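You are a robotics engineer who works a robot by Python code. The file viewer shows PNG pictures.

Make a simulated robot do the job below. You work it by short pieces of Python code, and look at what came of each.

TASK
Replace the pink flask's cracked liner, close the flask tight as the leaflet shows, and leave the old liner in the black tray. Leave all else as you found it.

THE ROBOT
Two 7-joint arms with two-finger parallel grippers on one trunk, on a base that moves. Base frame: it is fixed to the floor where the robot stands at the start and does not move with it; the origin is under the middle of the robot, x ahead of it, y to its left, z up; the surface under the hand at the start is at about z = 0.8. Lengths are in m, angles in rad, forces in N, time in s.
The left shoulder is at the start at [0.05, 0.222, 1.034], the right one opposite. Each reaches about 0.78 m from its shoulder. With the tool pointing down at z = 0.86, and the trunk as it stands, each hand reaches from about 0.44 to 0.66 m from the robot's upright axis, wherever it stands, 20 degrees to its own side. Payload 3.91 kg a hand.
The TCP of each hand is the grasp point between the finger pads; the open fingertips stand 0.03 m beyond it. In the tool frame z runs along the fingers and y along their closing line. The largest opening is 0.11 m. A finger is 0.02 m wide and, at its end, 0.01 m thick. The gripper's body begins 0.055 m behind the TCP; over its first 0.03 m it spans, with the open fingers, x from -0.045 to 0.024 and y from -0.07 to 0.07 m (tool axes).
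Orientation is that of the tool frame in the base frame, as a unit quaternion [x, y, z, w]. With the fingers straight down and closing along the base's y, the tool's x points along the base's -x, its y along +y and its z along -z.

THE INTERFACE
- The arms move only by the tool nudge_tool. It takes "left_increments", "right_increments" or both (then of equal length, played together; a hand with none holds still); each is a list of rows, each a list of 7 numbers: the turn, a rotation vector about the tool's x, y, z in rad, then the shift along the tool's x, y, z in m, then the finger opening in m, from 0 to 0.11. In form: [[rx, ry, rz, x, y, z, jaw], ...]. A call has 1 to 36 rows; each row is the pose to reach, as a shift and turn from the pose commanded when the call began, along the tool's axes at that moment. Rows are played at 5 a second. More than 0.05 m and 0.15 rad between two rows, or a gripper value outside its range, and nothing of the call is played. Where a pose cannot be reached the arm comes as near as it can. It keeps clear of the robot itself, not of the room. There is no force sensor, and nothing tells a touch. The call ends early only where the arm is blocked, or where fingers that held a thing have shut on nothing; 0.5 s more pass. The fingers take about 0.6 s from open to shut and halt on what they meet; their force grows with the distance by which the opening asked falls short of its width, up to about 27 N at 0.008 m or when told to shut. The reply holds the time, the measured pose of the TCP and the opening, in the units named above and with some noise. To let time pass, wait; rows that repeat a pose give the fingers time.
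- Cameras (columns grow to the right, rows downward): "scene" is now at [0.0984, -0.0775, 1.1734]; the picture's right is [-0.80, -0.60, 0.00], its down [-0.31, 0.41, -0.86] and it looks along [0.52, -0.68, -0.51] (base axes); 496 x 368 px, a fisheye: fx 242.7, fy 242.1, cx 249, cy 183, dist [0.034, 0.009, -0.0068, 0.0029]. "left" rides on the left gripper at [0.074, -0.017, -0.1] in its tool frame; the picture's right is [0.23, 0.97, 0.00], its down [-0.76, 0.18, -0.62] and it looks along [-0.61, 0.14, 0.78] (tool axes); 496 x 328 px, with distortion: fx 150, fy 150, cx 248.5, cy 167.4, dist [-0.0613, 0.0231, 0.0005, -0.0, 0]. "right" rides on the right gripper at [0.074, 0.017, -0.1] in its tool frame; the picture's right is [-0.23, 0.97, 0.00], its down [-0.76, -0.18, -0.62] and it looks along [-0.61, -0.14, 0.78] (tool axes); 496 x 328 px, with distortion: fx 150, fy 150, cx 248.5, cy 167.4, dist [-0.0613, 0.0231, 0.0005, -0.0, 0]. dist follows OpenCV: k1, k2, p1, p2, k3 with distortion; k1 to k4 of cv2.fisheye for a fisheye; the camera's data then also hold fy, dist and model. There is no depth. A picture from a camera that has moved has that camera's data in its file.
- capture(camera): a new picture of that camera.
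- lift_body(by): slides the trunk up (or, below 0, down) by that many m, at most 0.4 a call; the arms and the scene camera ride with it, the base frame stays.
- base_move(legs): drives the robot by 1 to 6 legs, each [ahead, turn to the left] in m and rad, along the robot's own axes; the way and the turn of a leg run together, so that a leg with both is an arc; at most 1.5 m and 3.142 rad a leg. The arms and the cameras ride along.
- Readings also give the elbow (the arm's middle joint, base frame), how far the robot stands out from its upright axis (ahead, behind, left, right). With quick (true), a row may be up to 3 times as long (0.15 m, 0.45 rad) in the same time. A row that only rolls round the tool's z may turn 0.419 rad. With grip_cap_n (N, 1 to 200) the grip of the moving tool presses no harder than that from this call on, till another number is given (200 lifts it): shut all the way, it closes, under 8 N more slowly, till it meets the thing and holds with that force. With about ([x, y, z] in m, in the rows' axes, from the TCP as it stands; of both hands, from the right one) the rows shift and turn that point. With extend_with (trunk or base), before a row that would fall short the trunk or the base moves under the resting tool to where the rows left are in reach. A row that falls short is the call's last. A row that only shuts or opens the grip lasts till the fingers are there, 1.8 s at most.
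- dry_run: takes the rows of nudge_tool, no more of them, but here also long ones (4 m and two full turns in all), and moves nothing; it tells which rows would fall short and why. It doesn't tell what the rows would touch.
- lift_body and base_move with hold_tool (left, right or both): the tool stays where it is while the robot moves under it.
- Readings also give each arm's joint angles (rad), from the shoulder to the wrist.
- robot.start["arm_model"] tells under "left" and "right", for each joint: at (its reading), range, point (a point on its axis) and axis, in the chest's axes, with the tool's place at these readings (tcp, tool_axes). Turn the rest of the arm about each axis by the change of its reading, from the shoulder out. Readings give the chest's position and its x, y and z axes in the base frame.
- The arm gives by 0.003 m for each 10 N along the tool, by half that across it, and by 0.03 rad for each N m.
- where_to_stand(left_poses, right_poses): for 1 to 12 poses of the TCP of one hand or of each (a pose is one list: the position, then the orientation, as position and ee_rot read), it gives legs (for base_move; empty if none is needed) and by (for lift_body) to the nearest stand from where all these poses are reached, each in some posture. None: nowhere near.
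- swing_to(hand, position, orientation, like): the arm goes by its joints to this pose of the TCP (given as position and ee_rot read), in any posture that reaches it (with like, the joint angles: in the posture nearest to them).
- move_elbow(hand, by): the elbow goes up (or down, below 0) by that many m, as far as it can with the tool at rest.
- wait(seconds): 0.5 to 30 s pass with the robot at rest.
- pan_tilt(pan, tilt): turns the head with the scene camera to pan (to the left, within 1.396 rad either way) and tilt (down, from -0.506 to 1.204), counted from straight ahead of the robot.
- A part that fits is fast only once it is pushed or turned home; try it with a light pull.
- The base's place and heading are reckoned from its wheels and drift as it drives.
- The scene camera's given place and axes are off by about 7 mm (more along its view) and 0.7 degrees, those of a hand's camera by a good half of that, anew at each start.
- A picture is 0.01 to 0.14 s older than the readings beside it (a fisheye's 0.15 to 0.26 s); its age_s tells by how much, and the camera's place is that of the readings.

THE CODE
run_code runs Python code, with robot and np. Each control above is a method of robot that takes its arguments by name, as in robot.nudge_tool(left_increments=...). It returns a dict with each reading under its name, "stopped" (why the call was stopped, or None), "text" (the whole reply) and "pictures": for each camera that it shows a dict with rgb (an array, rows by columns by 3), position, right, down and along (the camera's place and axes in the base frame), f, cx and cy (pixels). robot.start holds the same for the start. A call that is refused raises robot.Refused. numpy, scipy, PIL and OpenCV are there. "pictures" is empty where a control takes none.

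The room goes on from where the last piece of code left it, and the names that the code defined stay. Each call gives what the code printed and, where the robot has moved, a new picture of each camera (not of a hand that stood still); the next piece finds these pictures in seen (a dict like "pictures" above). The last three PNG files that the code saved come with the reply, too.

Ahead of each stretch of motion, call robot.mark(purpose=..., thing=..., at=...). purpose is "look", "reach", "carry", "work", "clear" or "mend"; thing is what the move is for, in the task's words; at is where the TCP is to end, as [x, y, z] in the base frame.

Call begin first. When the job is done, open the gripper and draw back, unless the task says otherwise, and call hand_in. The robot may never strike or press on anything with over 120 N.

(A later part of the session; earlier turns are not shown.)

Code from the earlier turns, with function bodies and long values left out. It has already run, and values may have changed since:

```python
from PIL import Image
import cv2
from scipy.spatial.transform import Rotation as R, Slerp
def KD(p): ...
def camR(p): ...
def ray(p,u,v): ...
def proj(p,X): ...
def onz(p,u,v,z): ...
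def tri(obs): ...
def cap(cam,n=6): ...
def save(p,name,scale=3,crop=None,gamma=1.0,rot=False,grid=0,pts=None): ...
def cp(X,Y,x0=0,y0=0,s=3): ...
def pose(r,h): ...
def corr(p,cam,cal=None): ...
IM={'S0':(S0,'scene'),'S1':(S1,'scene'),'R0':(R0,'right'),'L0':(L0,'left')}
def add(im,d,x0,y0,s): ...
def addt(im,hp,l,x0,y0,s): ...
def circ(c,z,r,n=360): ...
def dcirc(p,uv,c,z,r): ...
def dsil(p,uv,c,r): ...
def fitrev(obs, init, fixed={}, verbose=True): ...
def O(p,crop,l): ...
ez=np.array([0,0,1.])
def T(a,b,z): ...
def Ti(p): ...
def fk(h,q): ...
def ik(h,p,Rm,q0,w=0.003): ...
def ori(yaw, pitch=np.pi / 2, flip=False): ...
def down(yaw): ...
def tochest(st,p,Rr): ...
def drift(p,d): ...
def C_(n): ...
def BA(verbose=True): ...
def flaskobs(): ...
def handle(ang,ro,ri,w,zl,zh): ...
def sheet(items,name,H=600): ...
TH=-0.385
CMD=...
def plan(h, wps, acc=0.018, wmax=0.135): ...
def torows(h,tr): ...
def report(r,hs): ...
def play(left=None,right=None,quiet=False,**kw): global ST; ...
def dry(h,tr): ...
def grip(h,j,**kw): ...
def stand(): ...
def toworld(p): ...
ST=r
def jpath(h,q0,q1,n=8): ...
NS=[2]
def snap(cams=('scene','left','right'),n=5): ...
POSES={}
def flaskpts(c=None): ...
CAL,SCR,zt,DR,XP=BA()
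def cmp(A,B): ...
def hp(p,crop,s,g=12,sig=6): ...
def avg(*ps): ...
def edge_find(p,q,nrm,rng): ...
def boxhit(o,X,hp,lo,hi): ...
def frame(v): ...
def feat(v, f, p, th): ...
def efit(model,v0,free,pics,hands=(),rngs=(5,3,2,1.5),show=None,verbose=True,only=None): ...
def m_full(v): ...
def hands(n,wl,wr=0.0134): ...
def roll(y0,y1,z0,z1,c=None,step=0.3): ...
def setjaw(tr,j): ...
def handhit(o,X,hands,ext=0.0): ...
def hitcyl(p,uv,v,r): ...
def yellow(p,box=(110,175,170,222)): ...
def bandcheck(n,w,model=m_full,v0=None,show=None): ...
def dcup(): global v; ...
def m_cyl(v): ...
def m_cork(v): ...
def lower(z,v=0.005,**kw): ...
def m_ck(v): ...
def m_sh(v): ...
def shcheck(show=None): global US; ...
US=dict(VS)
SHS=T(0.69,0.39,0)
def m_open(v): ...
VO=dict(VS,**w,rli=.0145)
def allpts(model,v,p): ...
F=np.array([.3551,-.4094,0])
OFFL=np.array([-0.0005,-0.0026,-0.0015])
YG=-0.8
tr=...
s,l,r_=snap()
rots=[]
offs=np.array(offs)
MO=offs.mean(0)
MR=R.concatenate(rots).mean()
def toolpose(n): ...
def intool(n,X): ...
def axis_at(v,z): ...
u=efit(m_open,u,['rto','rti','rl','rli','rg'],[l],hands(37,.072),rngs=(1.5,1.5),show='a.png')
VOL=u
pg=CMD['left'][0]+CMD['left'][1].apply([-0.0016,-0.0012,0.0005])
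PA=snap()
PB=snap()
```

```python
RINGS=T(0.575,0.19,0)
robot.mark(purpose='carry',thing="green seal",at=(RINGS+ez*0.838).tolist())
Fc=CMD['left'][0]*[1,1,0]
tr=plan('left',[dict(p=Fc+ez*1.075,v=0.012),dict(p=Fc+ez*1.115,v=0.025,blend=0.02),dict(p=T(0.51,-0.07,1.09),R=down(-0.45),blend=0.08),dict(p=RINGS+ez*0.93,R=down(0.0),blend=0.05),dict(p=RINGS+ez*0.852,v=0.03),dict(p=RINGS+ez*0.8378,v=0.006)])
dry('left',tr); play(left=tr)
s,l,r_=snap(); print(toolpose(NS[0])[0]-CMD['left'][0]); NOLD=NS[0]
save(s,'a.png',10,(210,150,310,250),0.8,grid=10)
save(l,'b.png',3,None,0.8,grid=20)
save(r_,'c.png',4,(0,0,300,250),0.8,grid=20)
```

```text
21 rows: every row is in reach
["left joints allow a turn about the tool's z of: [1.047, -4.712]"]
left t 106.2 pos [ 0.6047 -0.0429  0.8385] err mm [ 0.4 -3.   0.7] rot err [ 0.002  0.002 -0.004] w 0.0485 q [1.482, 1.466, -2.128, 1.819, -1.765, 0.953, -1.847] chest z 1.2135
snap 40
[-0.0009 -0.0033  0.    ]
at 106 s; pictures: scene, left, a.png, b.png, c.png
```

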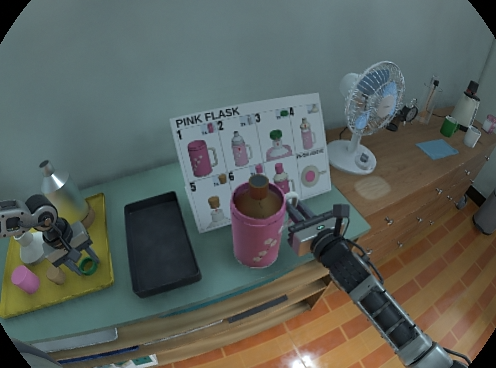

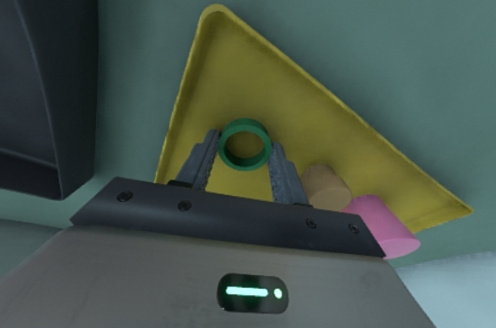

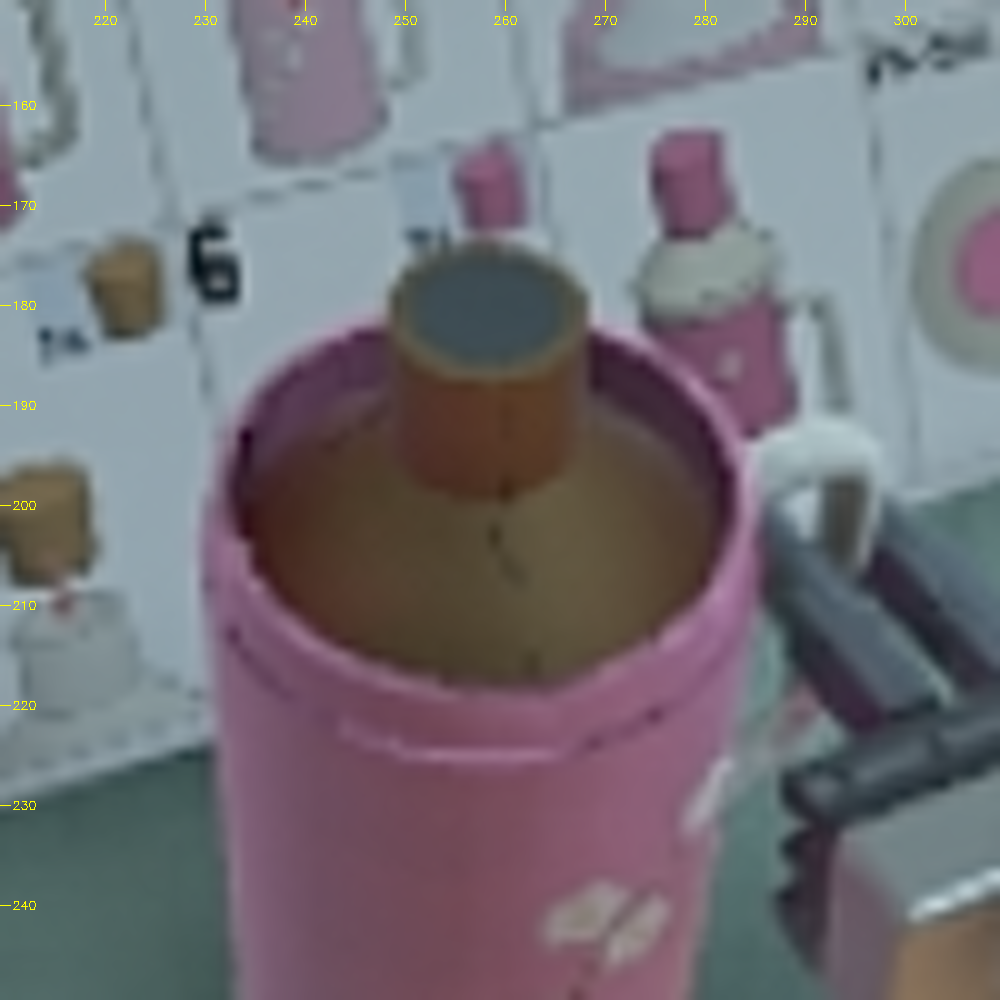

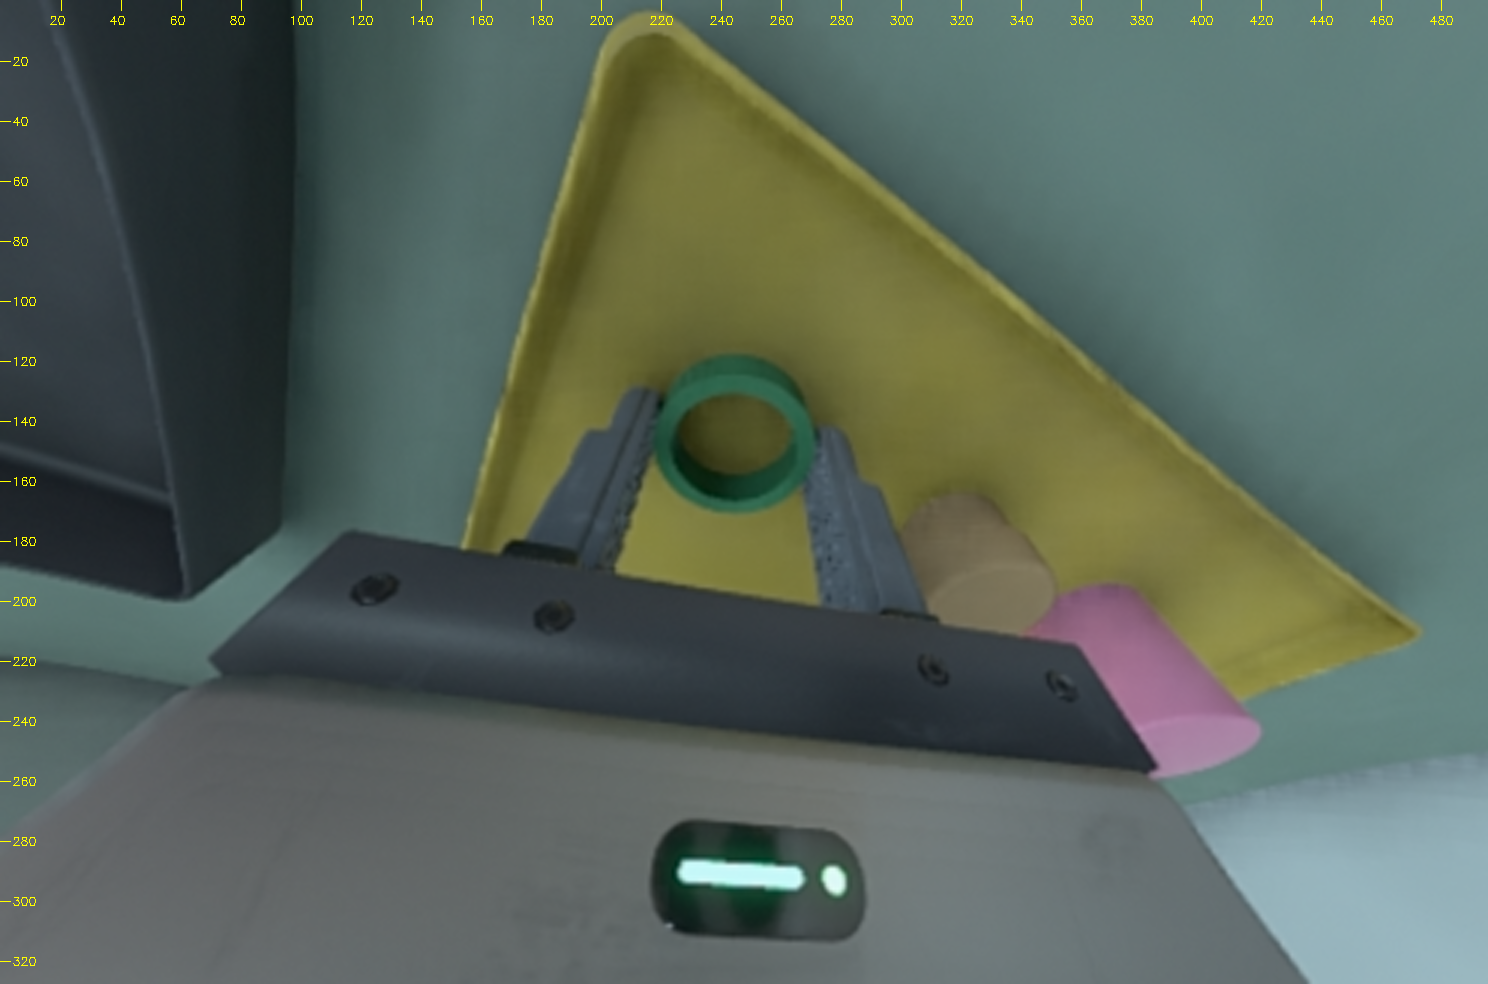

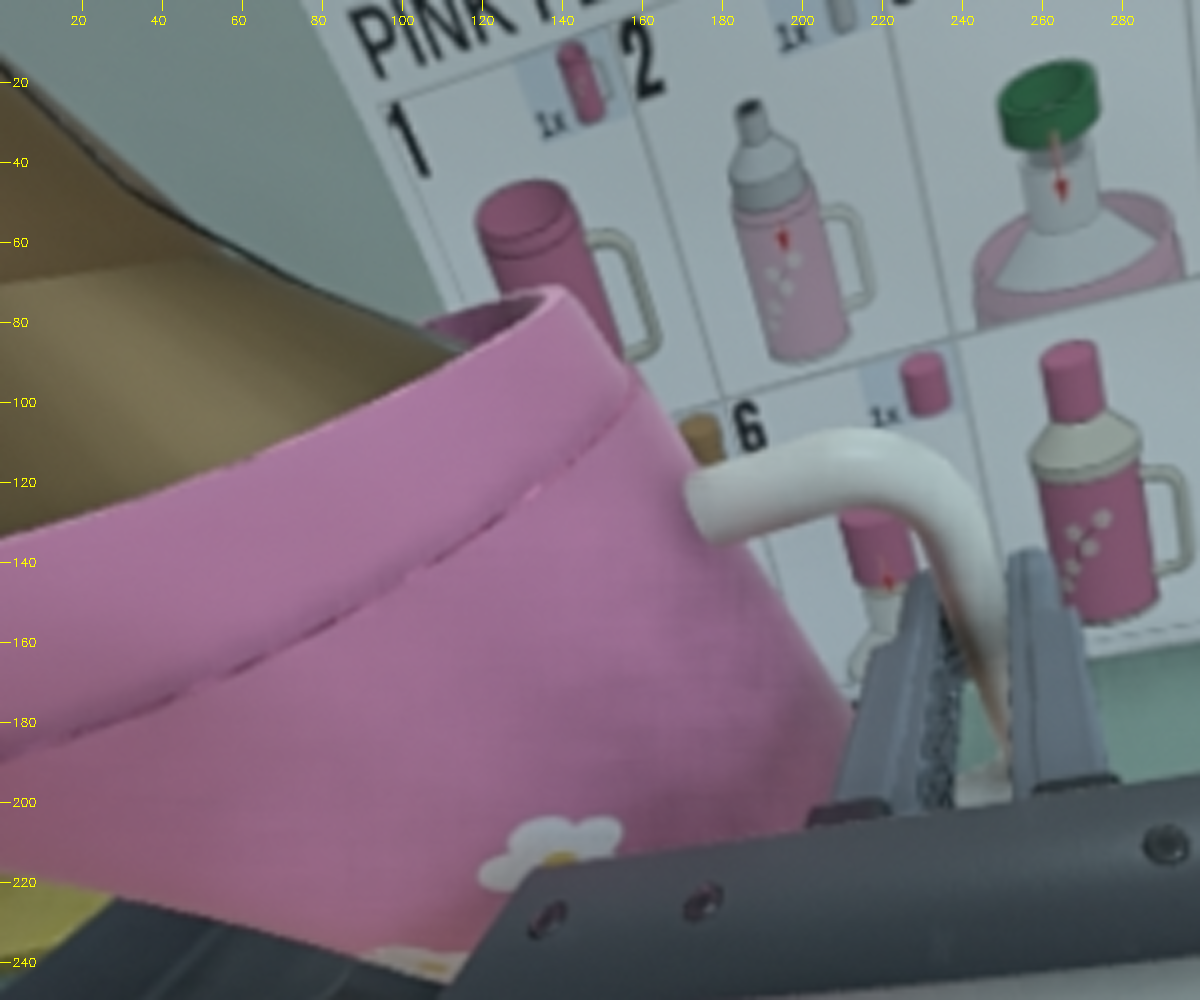

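```python
RINGREST=(CMD['left'][0].copy(),toolpose(NS[0]),NS[0])
def rect(p,u0,u1,v0,v1,W=420,H=520):
    U,V_=np.meshgrid(np.linspace(u0,u1,W),np.linspace(v0,v1,H))
    X=(XP['tl']*(1-U[...,None])+XP['tr']*U[...,None])*(1-V_[...,None])+(XP['bl']*(1-U[...,None])+XP['br']*U[...,None])*V_[...,None]
    q=proj(p,X.reshape(-1,3)).reshape(H,W,2).astype(np.float32)
    a=cv2.remap(p['rgb'].astype(np.float32),q[...,0],q[...,1],cv2.INTER_CUBIC); lo,hi=np.percentile(a,[3,99.5]); return np.clip((a-lo)/(hi-lo)*255,0,255).astype(np.uint8)
Image.fromarray(np.hstack([rect(C_(n),.36,.53,.07,.28,380,360) for n in('R3','L13','L29','L27')])).save('a.png')
s16=C_('S16')
for n,(X,Y) in dict(FL=(797,912),FR=(1200,792),BL=(743,395),BR=(1052,303)).items(): print(n,Ti(onz(s16,*cp(X,Y,0,140,6),.837)))
save(C_('L2'),'b.png',9,(360,110,490,200),0.8,grid=10)
```

```text
FL [0.4571 0.061  0.837 ]
FR [ 0.4563 -0.0981  0.837 ]
BL [0.7296 0.061  0.837 ]
BR [ 0.7309 -0.0988  0.837 ]
at 106 s; pictures: a.png, b.png
```

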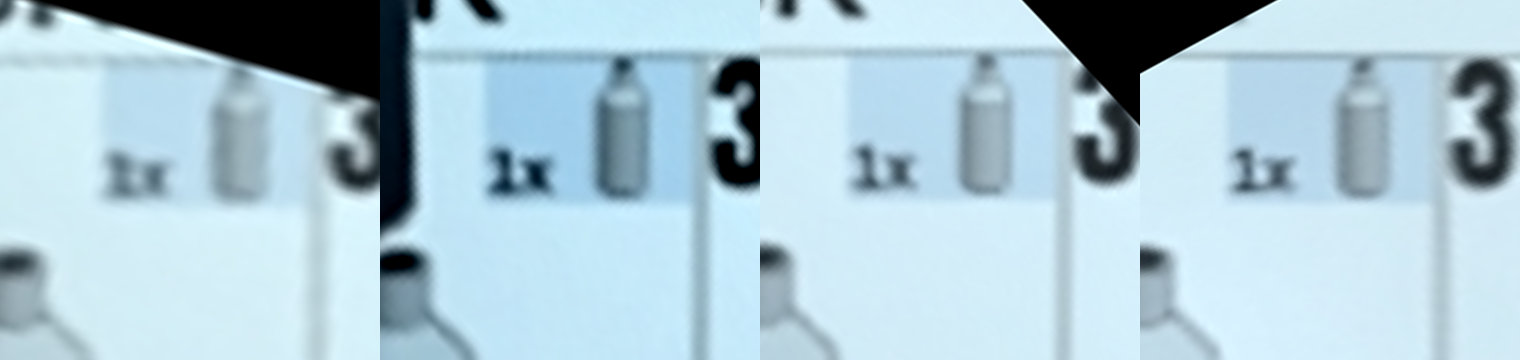

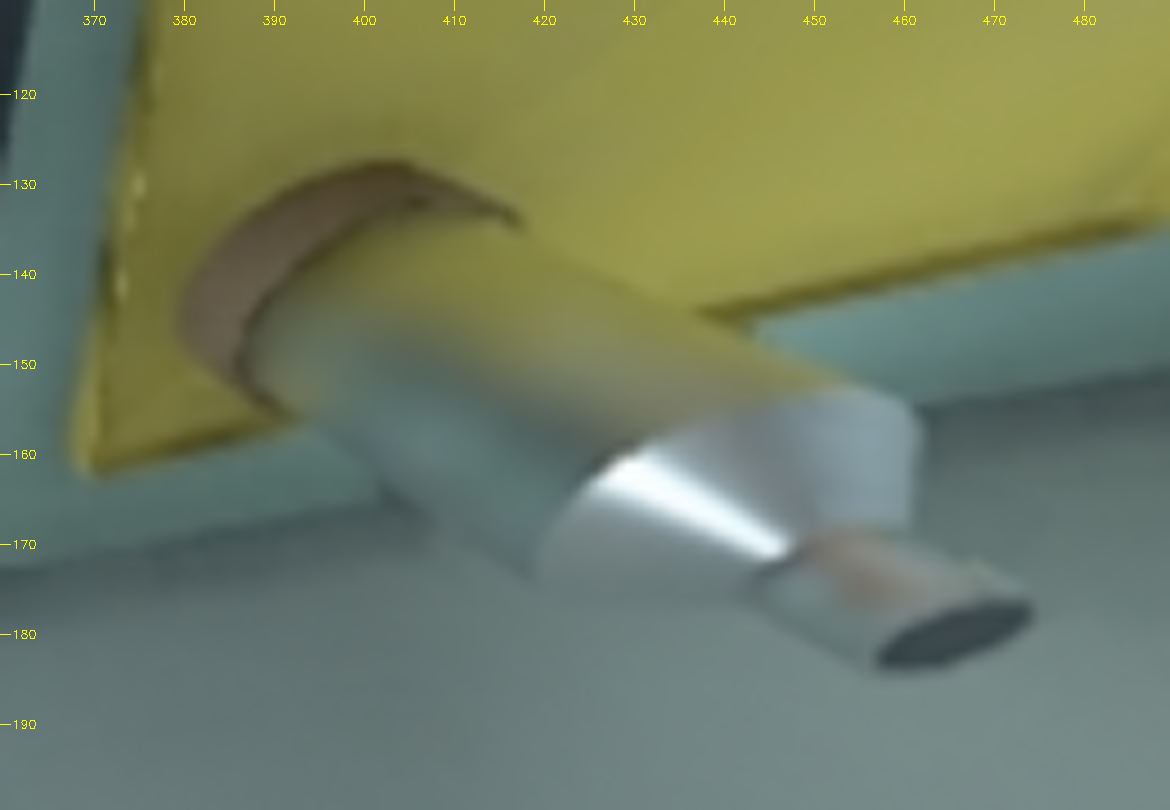

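```python
robot.mark(purpose='clear',thing="green seal",at=(RINGS+ez*0.93).tolist())
grip('left',0.07)
snap(('left',)); NRING=NS[0]
F=np.array([.3559,-.4092,0]); OFFL=np.array([-0.0002,-0.0012,-0.0015])
robot.mark(purpose='reach',thing="old liner",at=(F+ez*1.039).tolist())
YL=TH
tr=plan('left',[dict(p=RINGS+ez*0.94,blend=0.05),dict(p=T(0.50,-0.08,1.12),R=down(-0.3),blend=0.08),dict(p=F-OFFL+ez*1.12,R=down(YL),jaw=0.06,blend=0.03),dict(p=F-OFFL+ez*1.0385,v=0.02)])
dry('left',tr+[(F+ez*z,down(YL),0.06) for z in(1.1,1.2,1.255)]+[(T(.58,-.08,1.255),down(YL),0.06),(T(.65,-.02,1.04),down(YL),0.06)]); play(left=tr)
s,l,r_=snap(); n=NS[0]
def m_lin(v):
    fs={'bot':('c',v['z0'],v['rb']),'body':('s',v['z0']+.01,v['z1']-.01,v['rb']),'ti':('c',v['zt'],v['rti']),'l2':('c',v['zl'],v['rl']),'li':('c',v['zl'],v['rli'])}
    return fs,[(v['z0'],v['rb']),(v['z1'],v['rb']),(v['z1']+1e-4,v['rto']),(v['zt'],v['rto']),(v['zt']+1e-4,.03),(v['zl']-.03,v['rl']),(v['zl'],v['rl'])]
u=efit(m_lin,VOL,['x','y','dz'],[l],hands(n,.06),rngs=(2.5,1.5,1.5),only=[['l2','li']],show='a.png'); d=intool(n,axis_at(u,u['zl'])); print(d,toolpose(n)[0]-CMD['left'][0])
u=efit(m_lin,VOL,['x','y','dz','tx','ty'],[l],hands(n,.06),rngs=(2.5,1.5,1.5),only=[['ti','body','bot']]); print(intool(n,axis_at(u,u['zt'])))
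```

```text
["left joints allow a turn about the tool's z of: [1.047, -4.712]"]
left t 106.8 pos [ 0.6034 -0.0421  0.8355] err mm [-0.9 -2.2 -2.3] rot err [ 0.002  0.002 -0.004] w 0.0694 q [1.475, 1.464, -2.131, 1.817, -1.77, 0.942, -1.841] chest z 1.2133
snap 41
25 rows: every row is in reach
["left joints allow a turn about the tool's z of: [1.571, -4.712]"]
left t 111.2 pos [ 0.3573 -0.4088  1.0378] err mm [ 1.2 -0.8 -2.2] rot err [-0.002 -0.002 -0.004] w 0.0605 q [1.74, 0.269, -1.74, 1.559, -1.407, 1.449, -1.381] chest z 1.212
snap 42
{'x': 0.3551, 'y': -0.4096, 'dz': 0.0017} n 201 med 0.14
[0.0026 0.0023 0.0015] [ 0.0005 -0.0047 -0.0007]
{'x': 0.3552, 'y': -0.4105, 'dz': 0.0001, 'tx': -0.0033, 'ty': 0.0027} n 214 med 0.17
[0.0023 0.0016 0.0484]
at 111 s; pictures: scene, left, a.png
```

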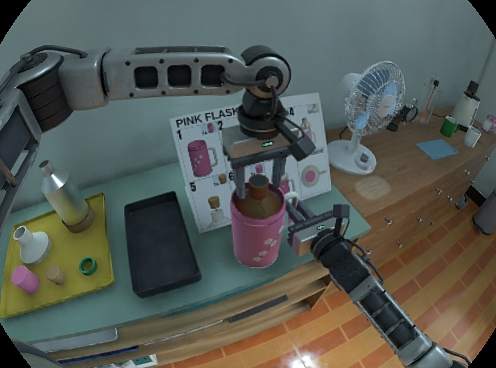

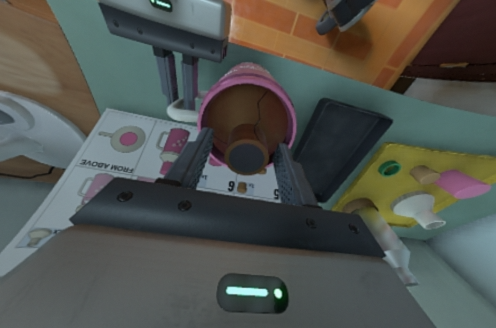

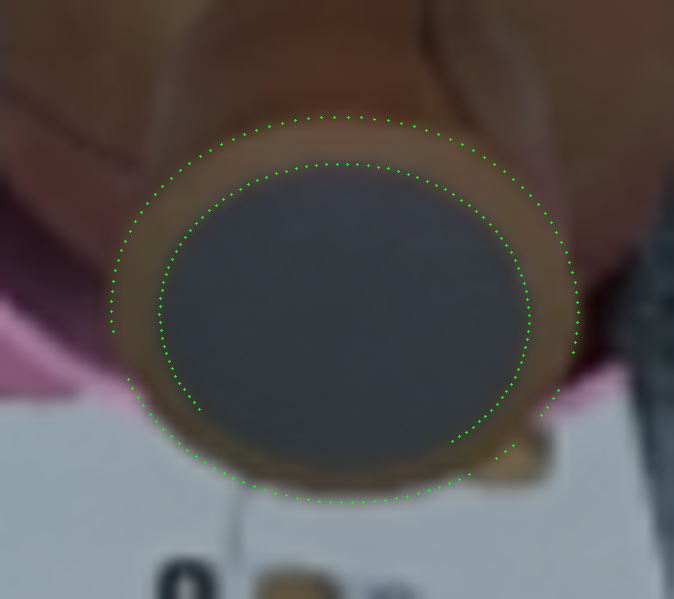

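```python
ps=[robot.capture(camera='left') for _ in range(6)]
for q in ps: print(q['pictures']['left']['position']-IM['L42'][0]['position'],q.get('clock'))
pg=CMD['left'][0]+CMD['left'][1].apply([0.0016,0.0012,0])
robot.mark(purpose='work',thing="old liner",at=(pg+ez*0.012).tolist())
play(left=[(pg,down(YL),0.052),(pg,down(YL),0.0)],grip_cap_n=22)
PA=snap(); LIN0=(CMD['left'][0].copy(),toolpose(NS[0]),NS[0]); print(toolpose(NS[0])[0]-CMD['left'][0])
lower(pg[2]+0.010,0.005); report(ST,['right']); PB=snap(); print(toolpose(NS[0])[0]-CMD['left'][0]); cmp(PA,PB)
```

```text
[0. 0. 0.] None
[0. 0. 0.] None
[0. 0. 0.] None
[0. 0. 0.] None
[0. 0. 0.] None
[0. 0. 0.] None
["left joints allow a turn about the tool's z of: [1.571, -4.712]"]
left t 112.3 pos [ 0.3567 -0.4087  1.0392] err mm [ 1.6 -2.4 -0.8] rot err [-0.002 -0.002 -0.004] w 0.0355 q [1.742, 0.272, -1.738, 1.567, -1.405, 1.45, -1.375] chest z 1.212
snap 43
[ 0.0009 -0.0031 -0.0016]
["left joints allow a turn about the tool's z of: [1.571, -4.887]"]
left t 113.5 pos [ 0.3537 -0.4098  1.0481] err mm [-1.4 -3.5 -1.9] rot err [-0.002 -0.002 -0.004] w 0.0356 q [1.758, 0.269, -1.726, 1.566, -1.391, 1.468, -1.374] chest z 1.212
right t 113.5 pos [ 0.3172 -0.4979  0.9111] err mm [-2.8  2.1 -0.4] rot err [ 0.004 -0.001  0.002] w 0.0134 q [0.068, 0.405, -0.6, 1.829, -0.232, -0.274, -2.529] chest z 1.212
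snap 44
[-0.0013 -0.0031 -0.0014]
at 114 s; pictures: scene, left, a.png, b.png, c.png
```

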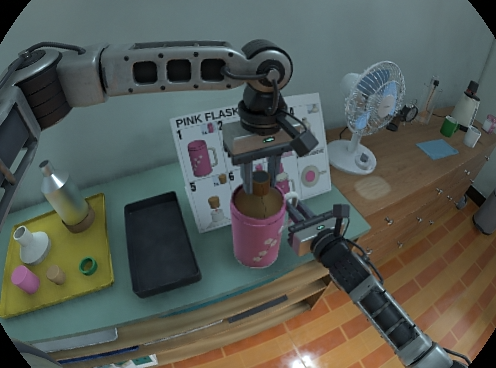

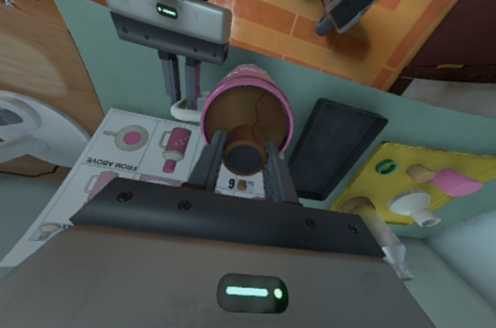

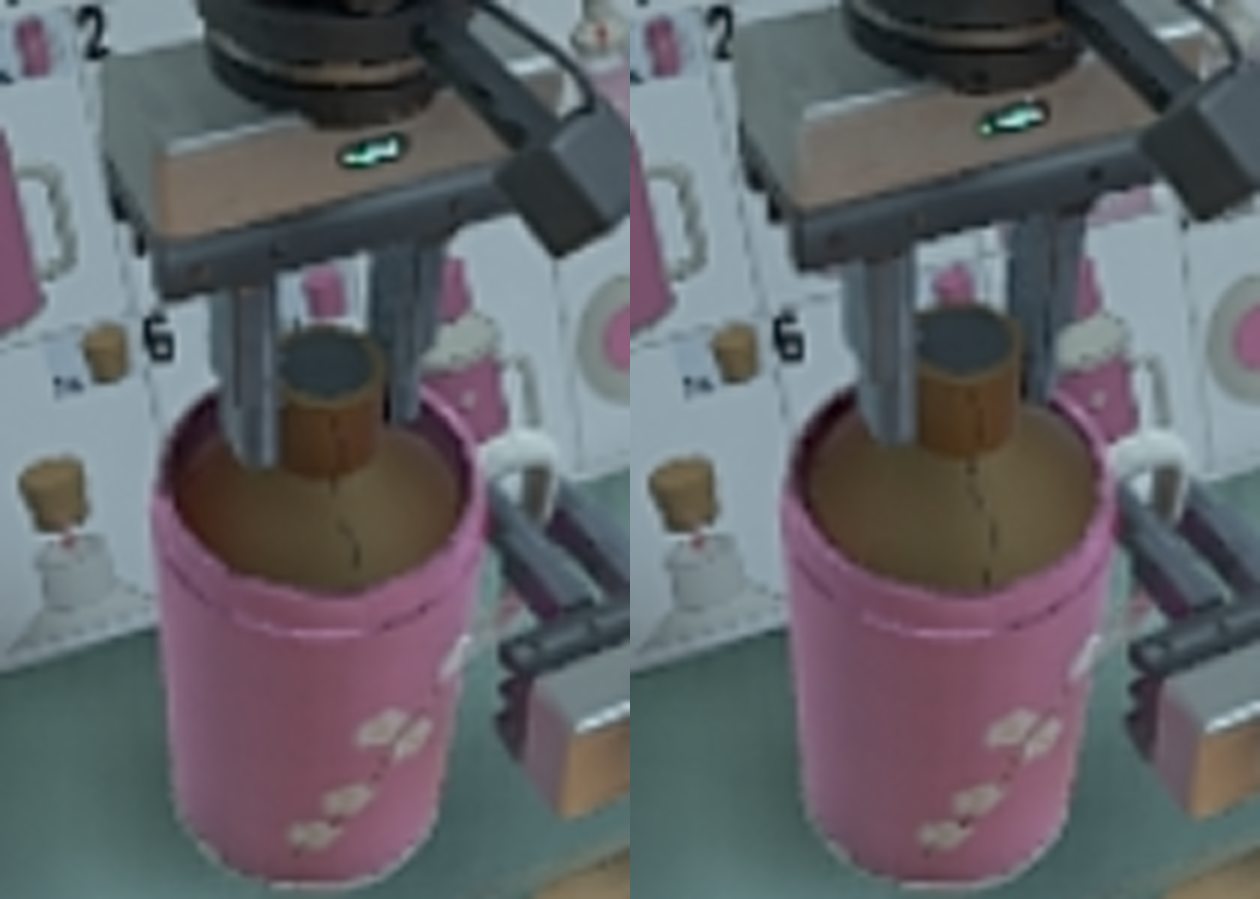

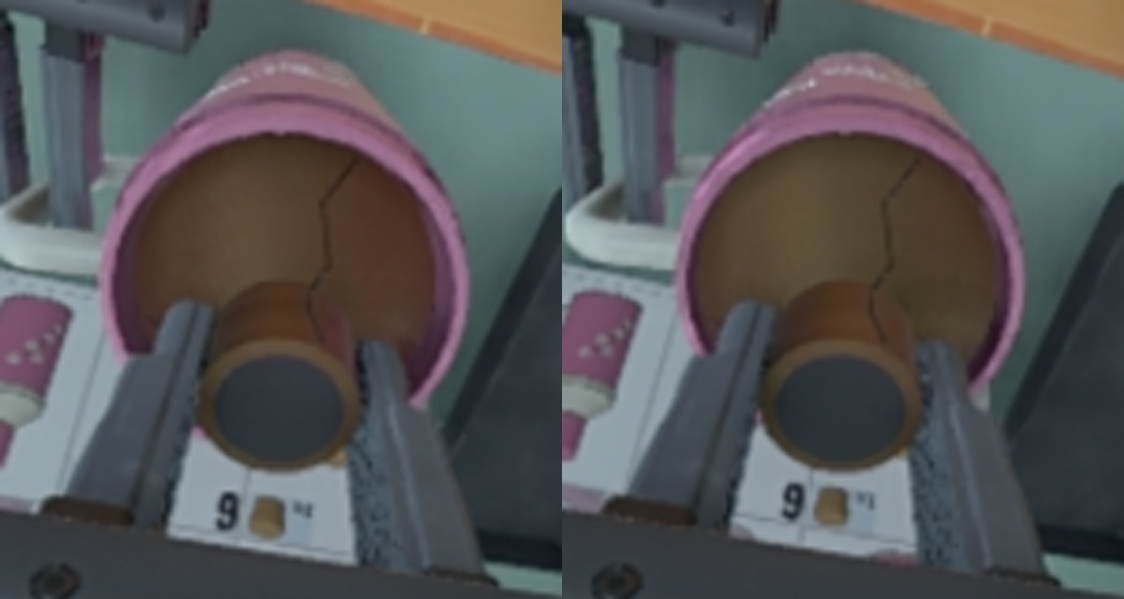

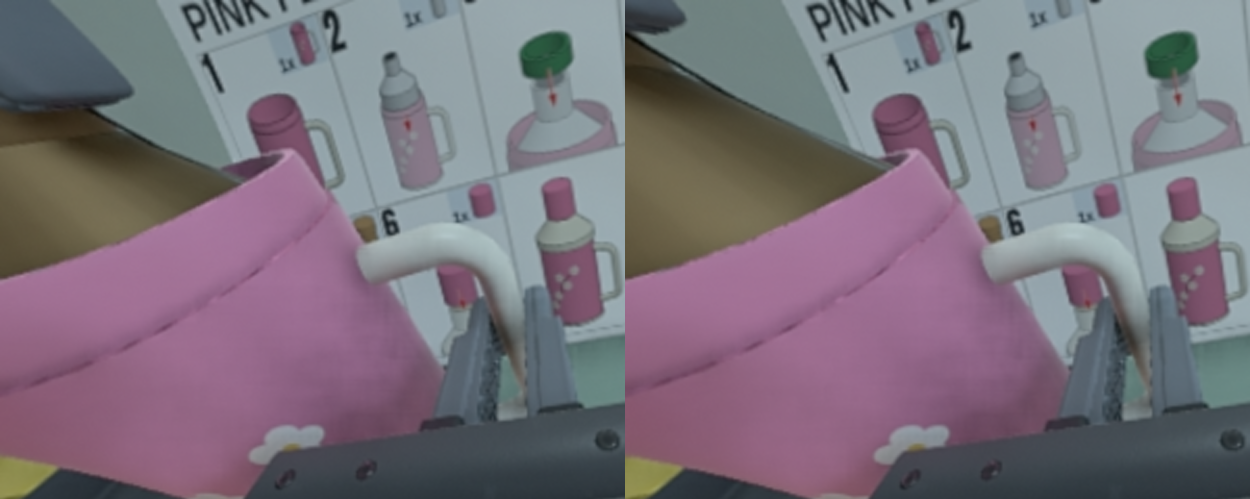

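```python
OLDS=T(0.62,-0.018,0)
robot.mark(purpose='carry',thing="old liner",at=(OLDS+ez*1.035).tolist())
Fc=pg*[1,1,0]+[0.001,0,0]
play(left=plan('left',[dict(p=Fc+ez*1.252,v=0.022)],acc=0.008)); report(ST,['right'])
s,l,r_=snap(); n=NS[0]; print(toolpose(n)[0]-CMD['left'][0]); NUP=n
save(s,'a.png',6,(190,70,330,280),0.8,grid=10)
save(l,'b.png',6,(170,50,330,200),0.8,grid=10)
save(r_,'c.png',4,(0,0,300,250),0.8,grid=20)
```

```text
["left joints allow a turn about the tool's z of: [1.571, -5.061]"]
left t 116.2 pos [ 0.3549 -0.4101  1.2503] err mm [-1.2 -3.8 -1.7] rot err [-0.002  0.    -0.004] w 0.0356 q [2.063, 0.188, -1.518, 1.264, -1.141, 1.841, -1.501] chest z 1.2122
right t 116.2 pos [ 0.3172 -0.4979  0.9111] err mm [-2.8  2.1 -0.4] rot err [ 0.002 -0.002  0.001] w 0.0134 q [0.068, 0.405, -0.6, 1.829, -0.232, -0.272, -2.529] chest z 1.2122
snap 45
[-0.0009 -0.0035 -0.0013]
at 116 s; pictures: scene, left, a.png, b.png, c.png
```

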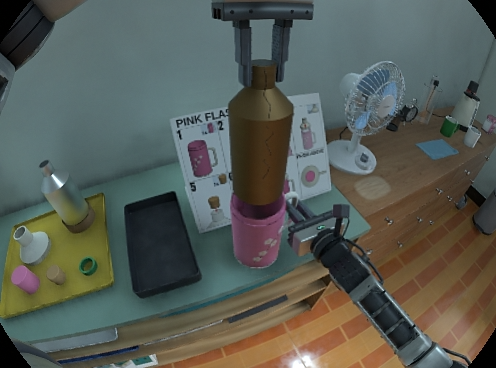

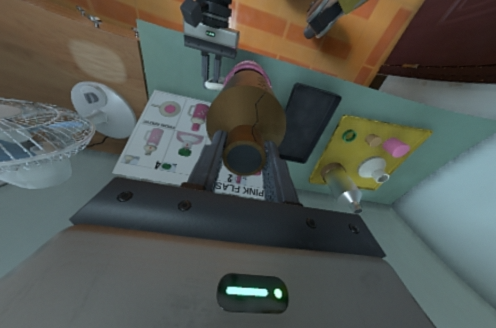

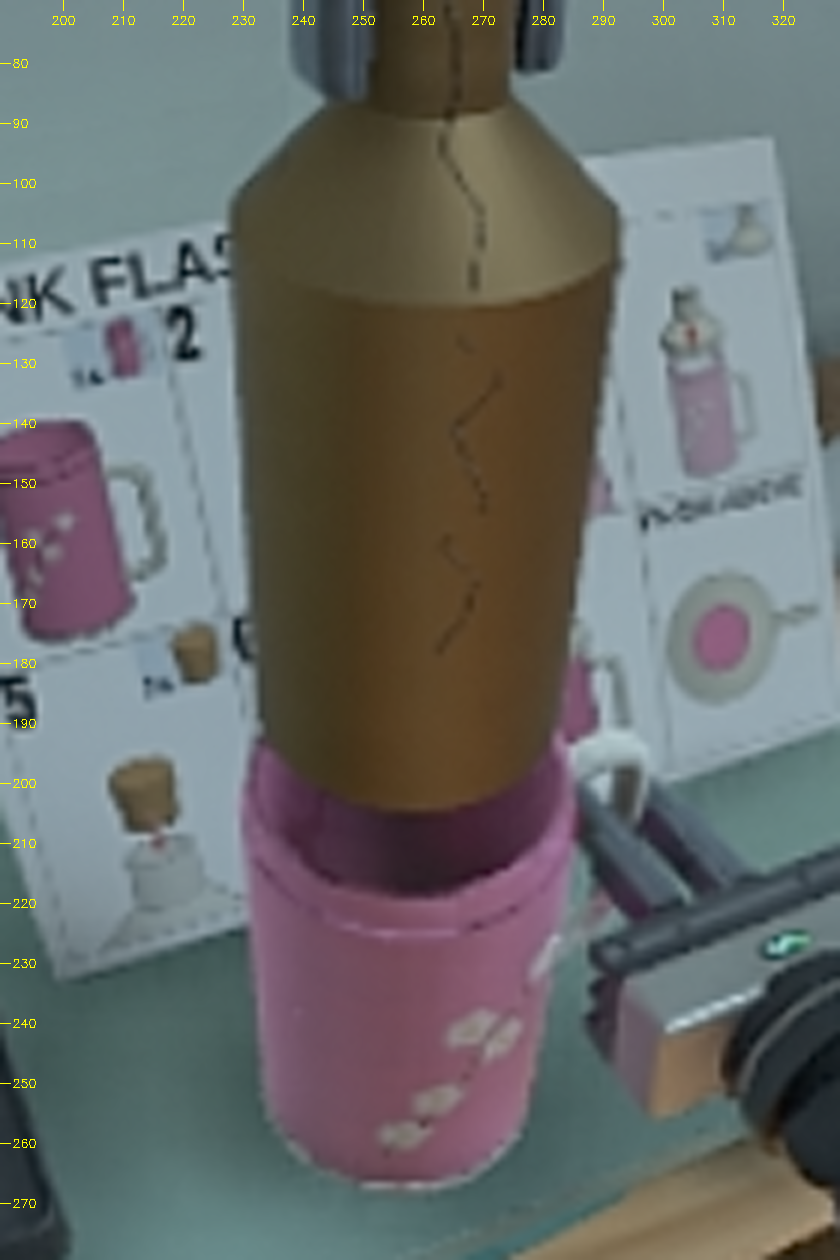

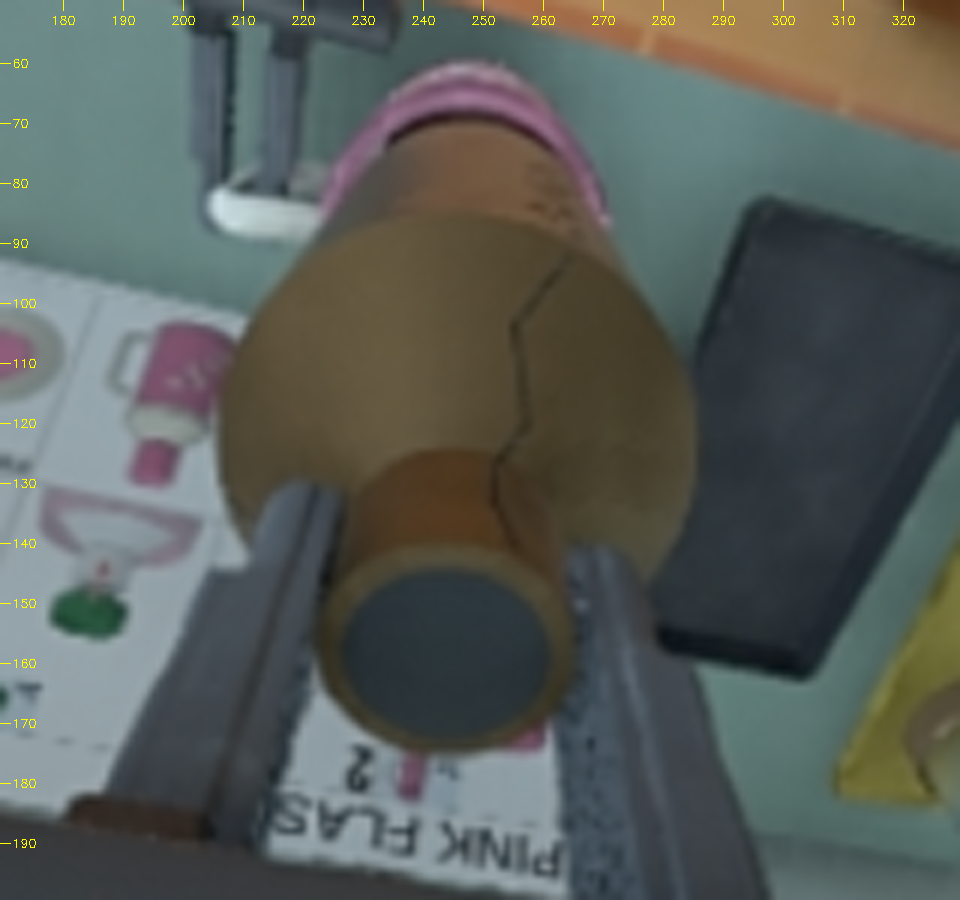

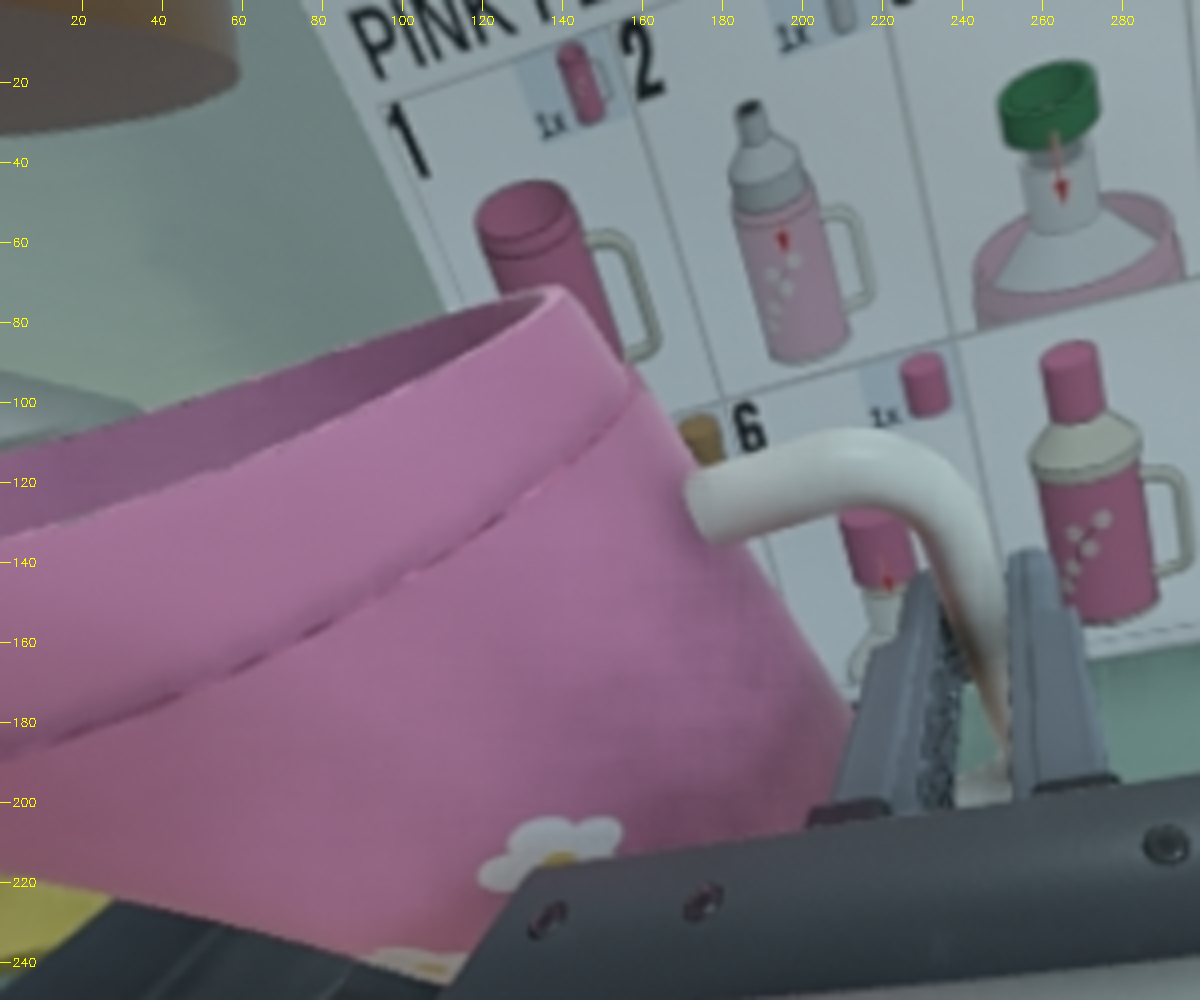

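```python
def m_liner(v):
    zt=v['zl'];zn=zt-v['hn'];zc=zt-v['hc'];zb=zt-v['L']
    return {'l2':('c',zt,v['rl']),'li':('c',zt,v['rli']),'n1':('c',zn,v['rl']),'ns':('s',zn,zt,v['rl']),'c':('c',zc,v['r']),'side':('s',zb,zc,v['r']),'lo':('c',zb,v['r'])},[(zb,v['r']),(zc,v['r']),(zn,v['rl']),(zt,v['rl'])]
tp=toolpose(NUP)[0]
VL=dict(x=tp[0],y=tp[1],zl=tp[2]-.002,hn=.03,hc=.064,L=.23,r=.046,rl=.0181,rli=.0143,zp=tp[2])
VL=efit(m_liner,VL,['x','y','tx','ty','zl','hn','hc','L','r'],[s,l,r_],hands(NUP,.0356),rngs=(4,3,2,1.5),show='a.png',only=[['n1','c','side','lo'],['li','n1','c','lo'],['lo']])
print('top',intool(NUP,axis_at(VL,VL['zl'])),'bottom',intool(NUP,axis_at(VL,VL['zl']-VL['L'])),axis_at(VL,VL['zl']-VL['L']))
drop=tp[2]-(VL['zl']-VL['L']); print(drop); assert 0.22<drop<0.24
OLDS=T(0.635,-0.016,0); zc=0.804+drop
tr=plan('left',[dict(p=T(0.50,-0.13,1.25),blend=0.05,v=0.035),dict(p=OLDS+ez*1.17,R=down(YL+0.1),blend=0.06,v=0.035),dict(p=OLDS+ez*(zc+0.015),v=0.028),dict(p=OLDS+ez*(zc+0.0005),v=0.005)],acc=0.012)
dry('left',tr); play(left=tr)
s,l=snap(('scene','left')); print(toolpose(NS[0])[0]-CMD['left'][0])
save(s,'b.png',5,(60,90,260,310),0.8,grid=20)
```

```text
{'x': 0.3554, 'y': -0.4089, 'tx': 0.0068, 'ty': -0.0007, 'zl': 1.2518, 'hn': 0.0359, 'hc': 0.0696, 'L': 0.2272, 'r': 0.046} n 433 med 0.2
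top [ 0.0001  0.0009 -0.0012] bottom [0.001  0.0026 0.226 ] [ 0.3556 -0.4074  1.0247]
0.22599976685967182
19 rows: every row is in reach
["left joints allow a turn about the tool's z of: [1.047, -4.887]"]
left t 120.2 pos [ 0.5821 -0.2561  1.0346] err mm [-0.4 -2.8  4.1] rot err [ 0.     0.    -0.002] w 0.0356 q [1.772, 0.962, -1.808, 1.672, -1.463, 1.489, -1.855] chest z 1.213
snap 46
[-0.0012 -0.0029  0.0038]
at 120 s; pictures: scene, left, a.png, b.png
```

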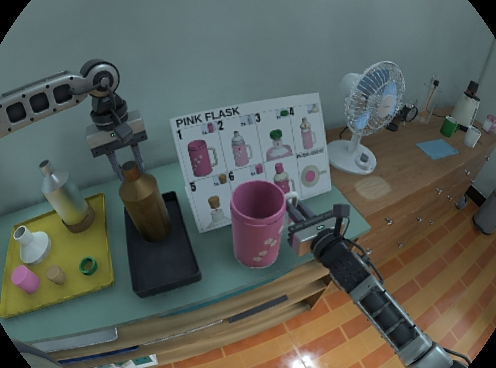

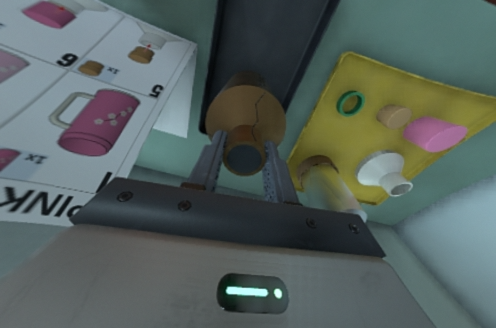

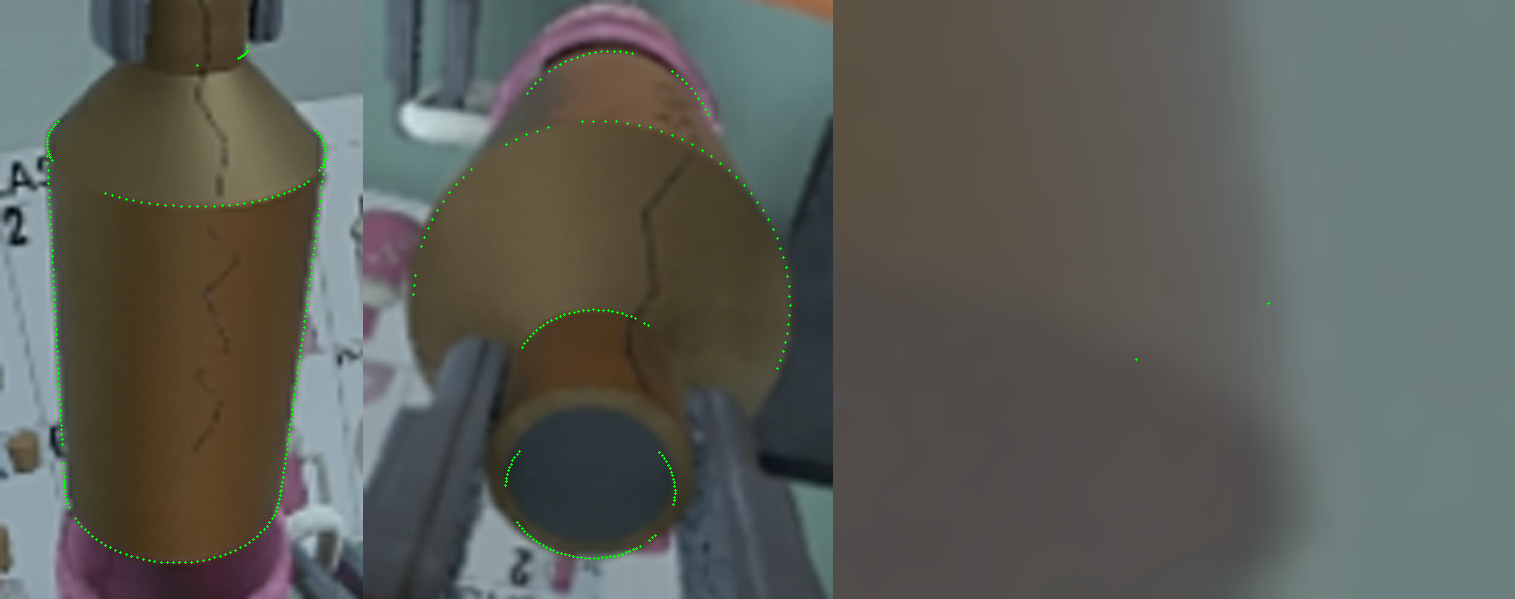

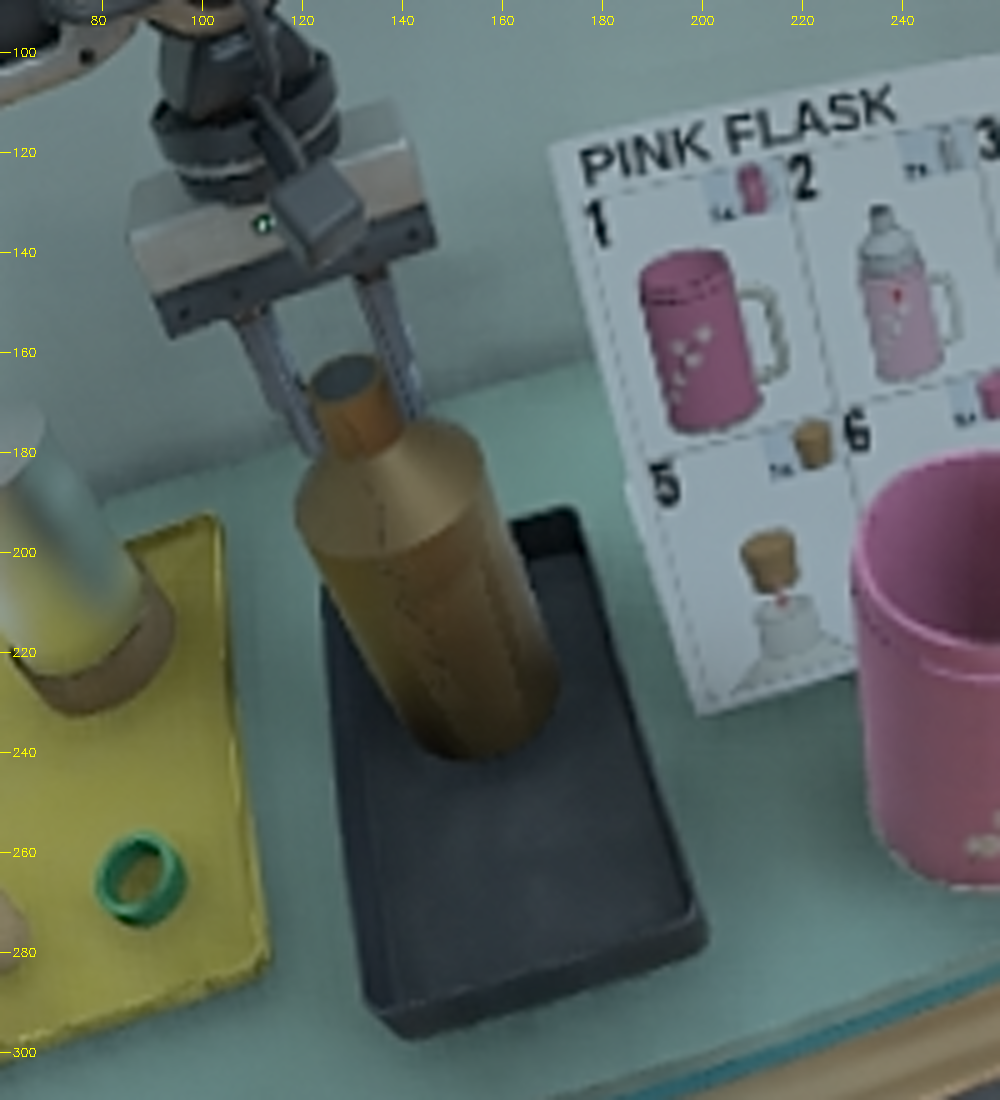

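```python
M,res=tri([(C_('L2'),*cp(953,636,360,110,9)),(C_('S16'),*cp(263,143,0,140,6))]); print(M,res,Ti(M),proj(C_('L45'),M))
obs=O(C_('L35'),(0,0,3),[('z0','rr',[(300,0),(380,115),(420,230),(385,315)])])+O(C_('S16'),(0,140,6),[('z0','rr',[(450,561),(530,525),(571,460)])])+O(C_('L2'),(360,110,9),[('z0','rr',[(178,305),(270,195),(390,159)])])
w=fitrev(obs,dict(x=.79,y=-.075,rr=.052),dict(z0=.805))
NLp=np.array([(M[0]+w['x'])/2,(M[1]+w['y'])/2,0]); assert np.hypot(M[0]-w['x'],M[1]-w['y'])<0.02
robot.mark(purpose='clear',thing="old liner",at=(OLDS+ez*1.11).tolist())
p=CMD['left'][0]+ez*0.0045
play(left=[(p,CMD['left'][1],0.0),(p,CMD['left'][1],0.062)])
robot.mark(purpose='reach',thing="new liner",at=(NLp+ez*1.037).tolist())
YN=0.0; OFFL=np.array([-0.0005,-0.002,-0.0015])
tr=plan('left',[dict(p=OLDS+ez*1.125,v=0.03,blend=0.03),dict(p=NLp-OFFL+ez*1.125,R=down(YN),jaw=0.066,blend=0.02),dict(p=NLp-OFFL+ez*1.085,v=0.02)])
dry('left',tr+[(NLp+ez*1.035,down(YN),.06),(NLp+ez*1.13,down(YN),.06)]); play(left=tr)
s,l=snap(('scene','left'))
save(l,'a.png',7,(170,50,330,200),0.8,grid=10)
save(s,'b.png',5,(0,90,300,310),0.8,grid=20)
```

```text
[ 0.7852 -0.0784  1.033 ] [array([-0.3, -0.2]), array([-0.1, -0.1])] [0.7572 0.2222 1.033 ] [[357.7416 210.8825]]
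{'x': 0.7884, 'y': -0.0782, 'rr': 0.054} res [-0.7  0.9 -0.  -0.1  0.2  0.4  0.2  0.1 -0.3 -0. ]
["left joints allow a turn about the tool's z of: [1.047, -4.887]"]
left t 120.9 pos [ 0.5818 -0.2573  1.0324] err mm [-0.7 -4.  -2.6] rot err [ 0.     0.    -0.002] w 0.0626 q [1.77, 0.958, -1.808, 1.672, -1.464, 1.487, -1.852] chest z 1.212
15 rows: every row is in reach
["left joints allow a turn about the tool's z of: [0.524, -5.411]"]
left t 123.9 pos [ 0.7883 -0.0802  1.0852] err mm [ 1.  -3.9 -1.3] rot err [ 0.     0.004 -0.002] w 0.0653 q [1.829, 1.161, -1.754, 0.986, -1.511, 1.674, -2.442] chest z 1.2142
snap 47
at 124 s; pictures: scene, left, a.png, b.png
```

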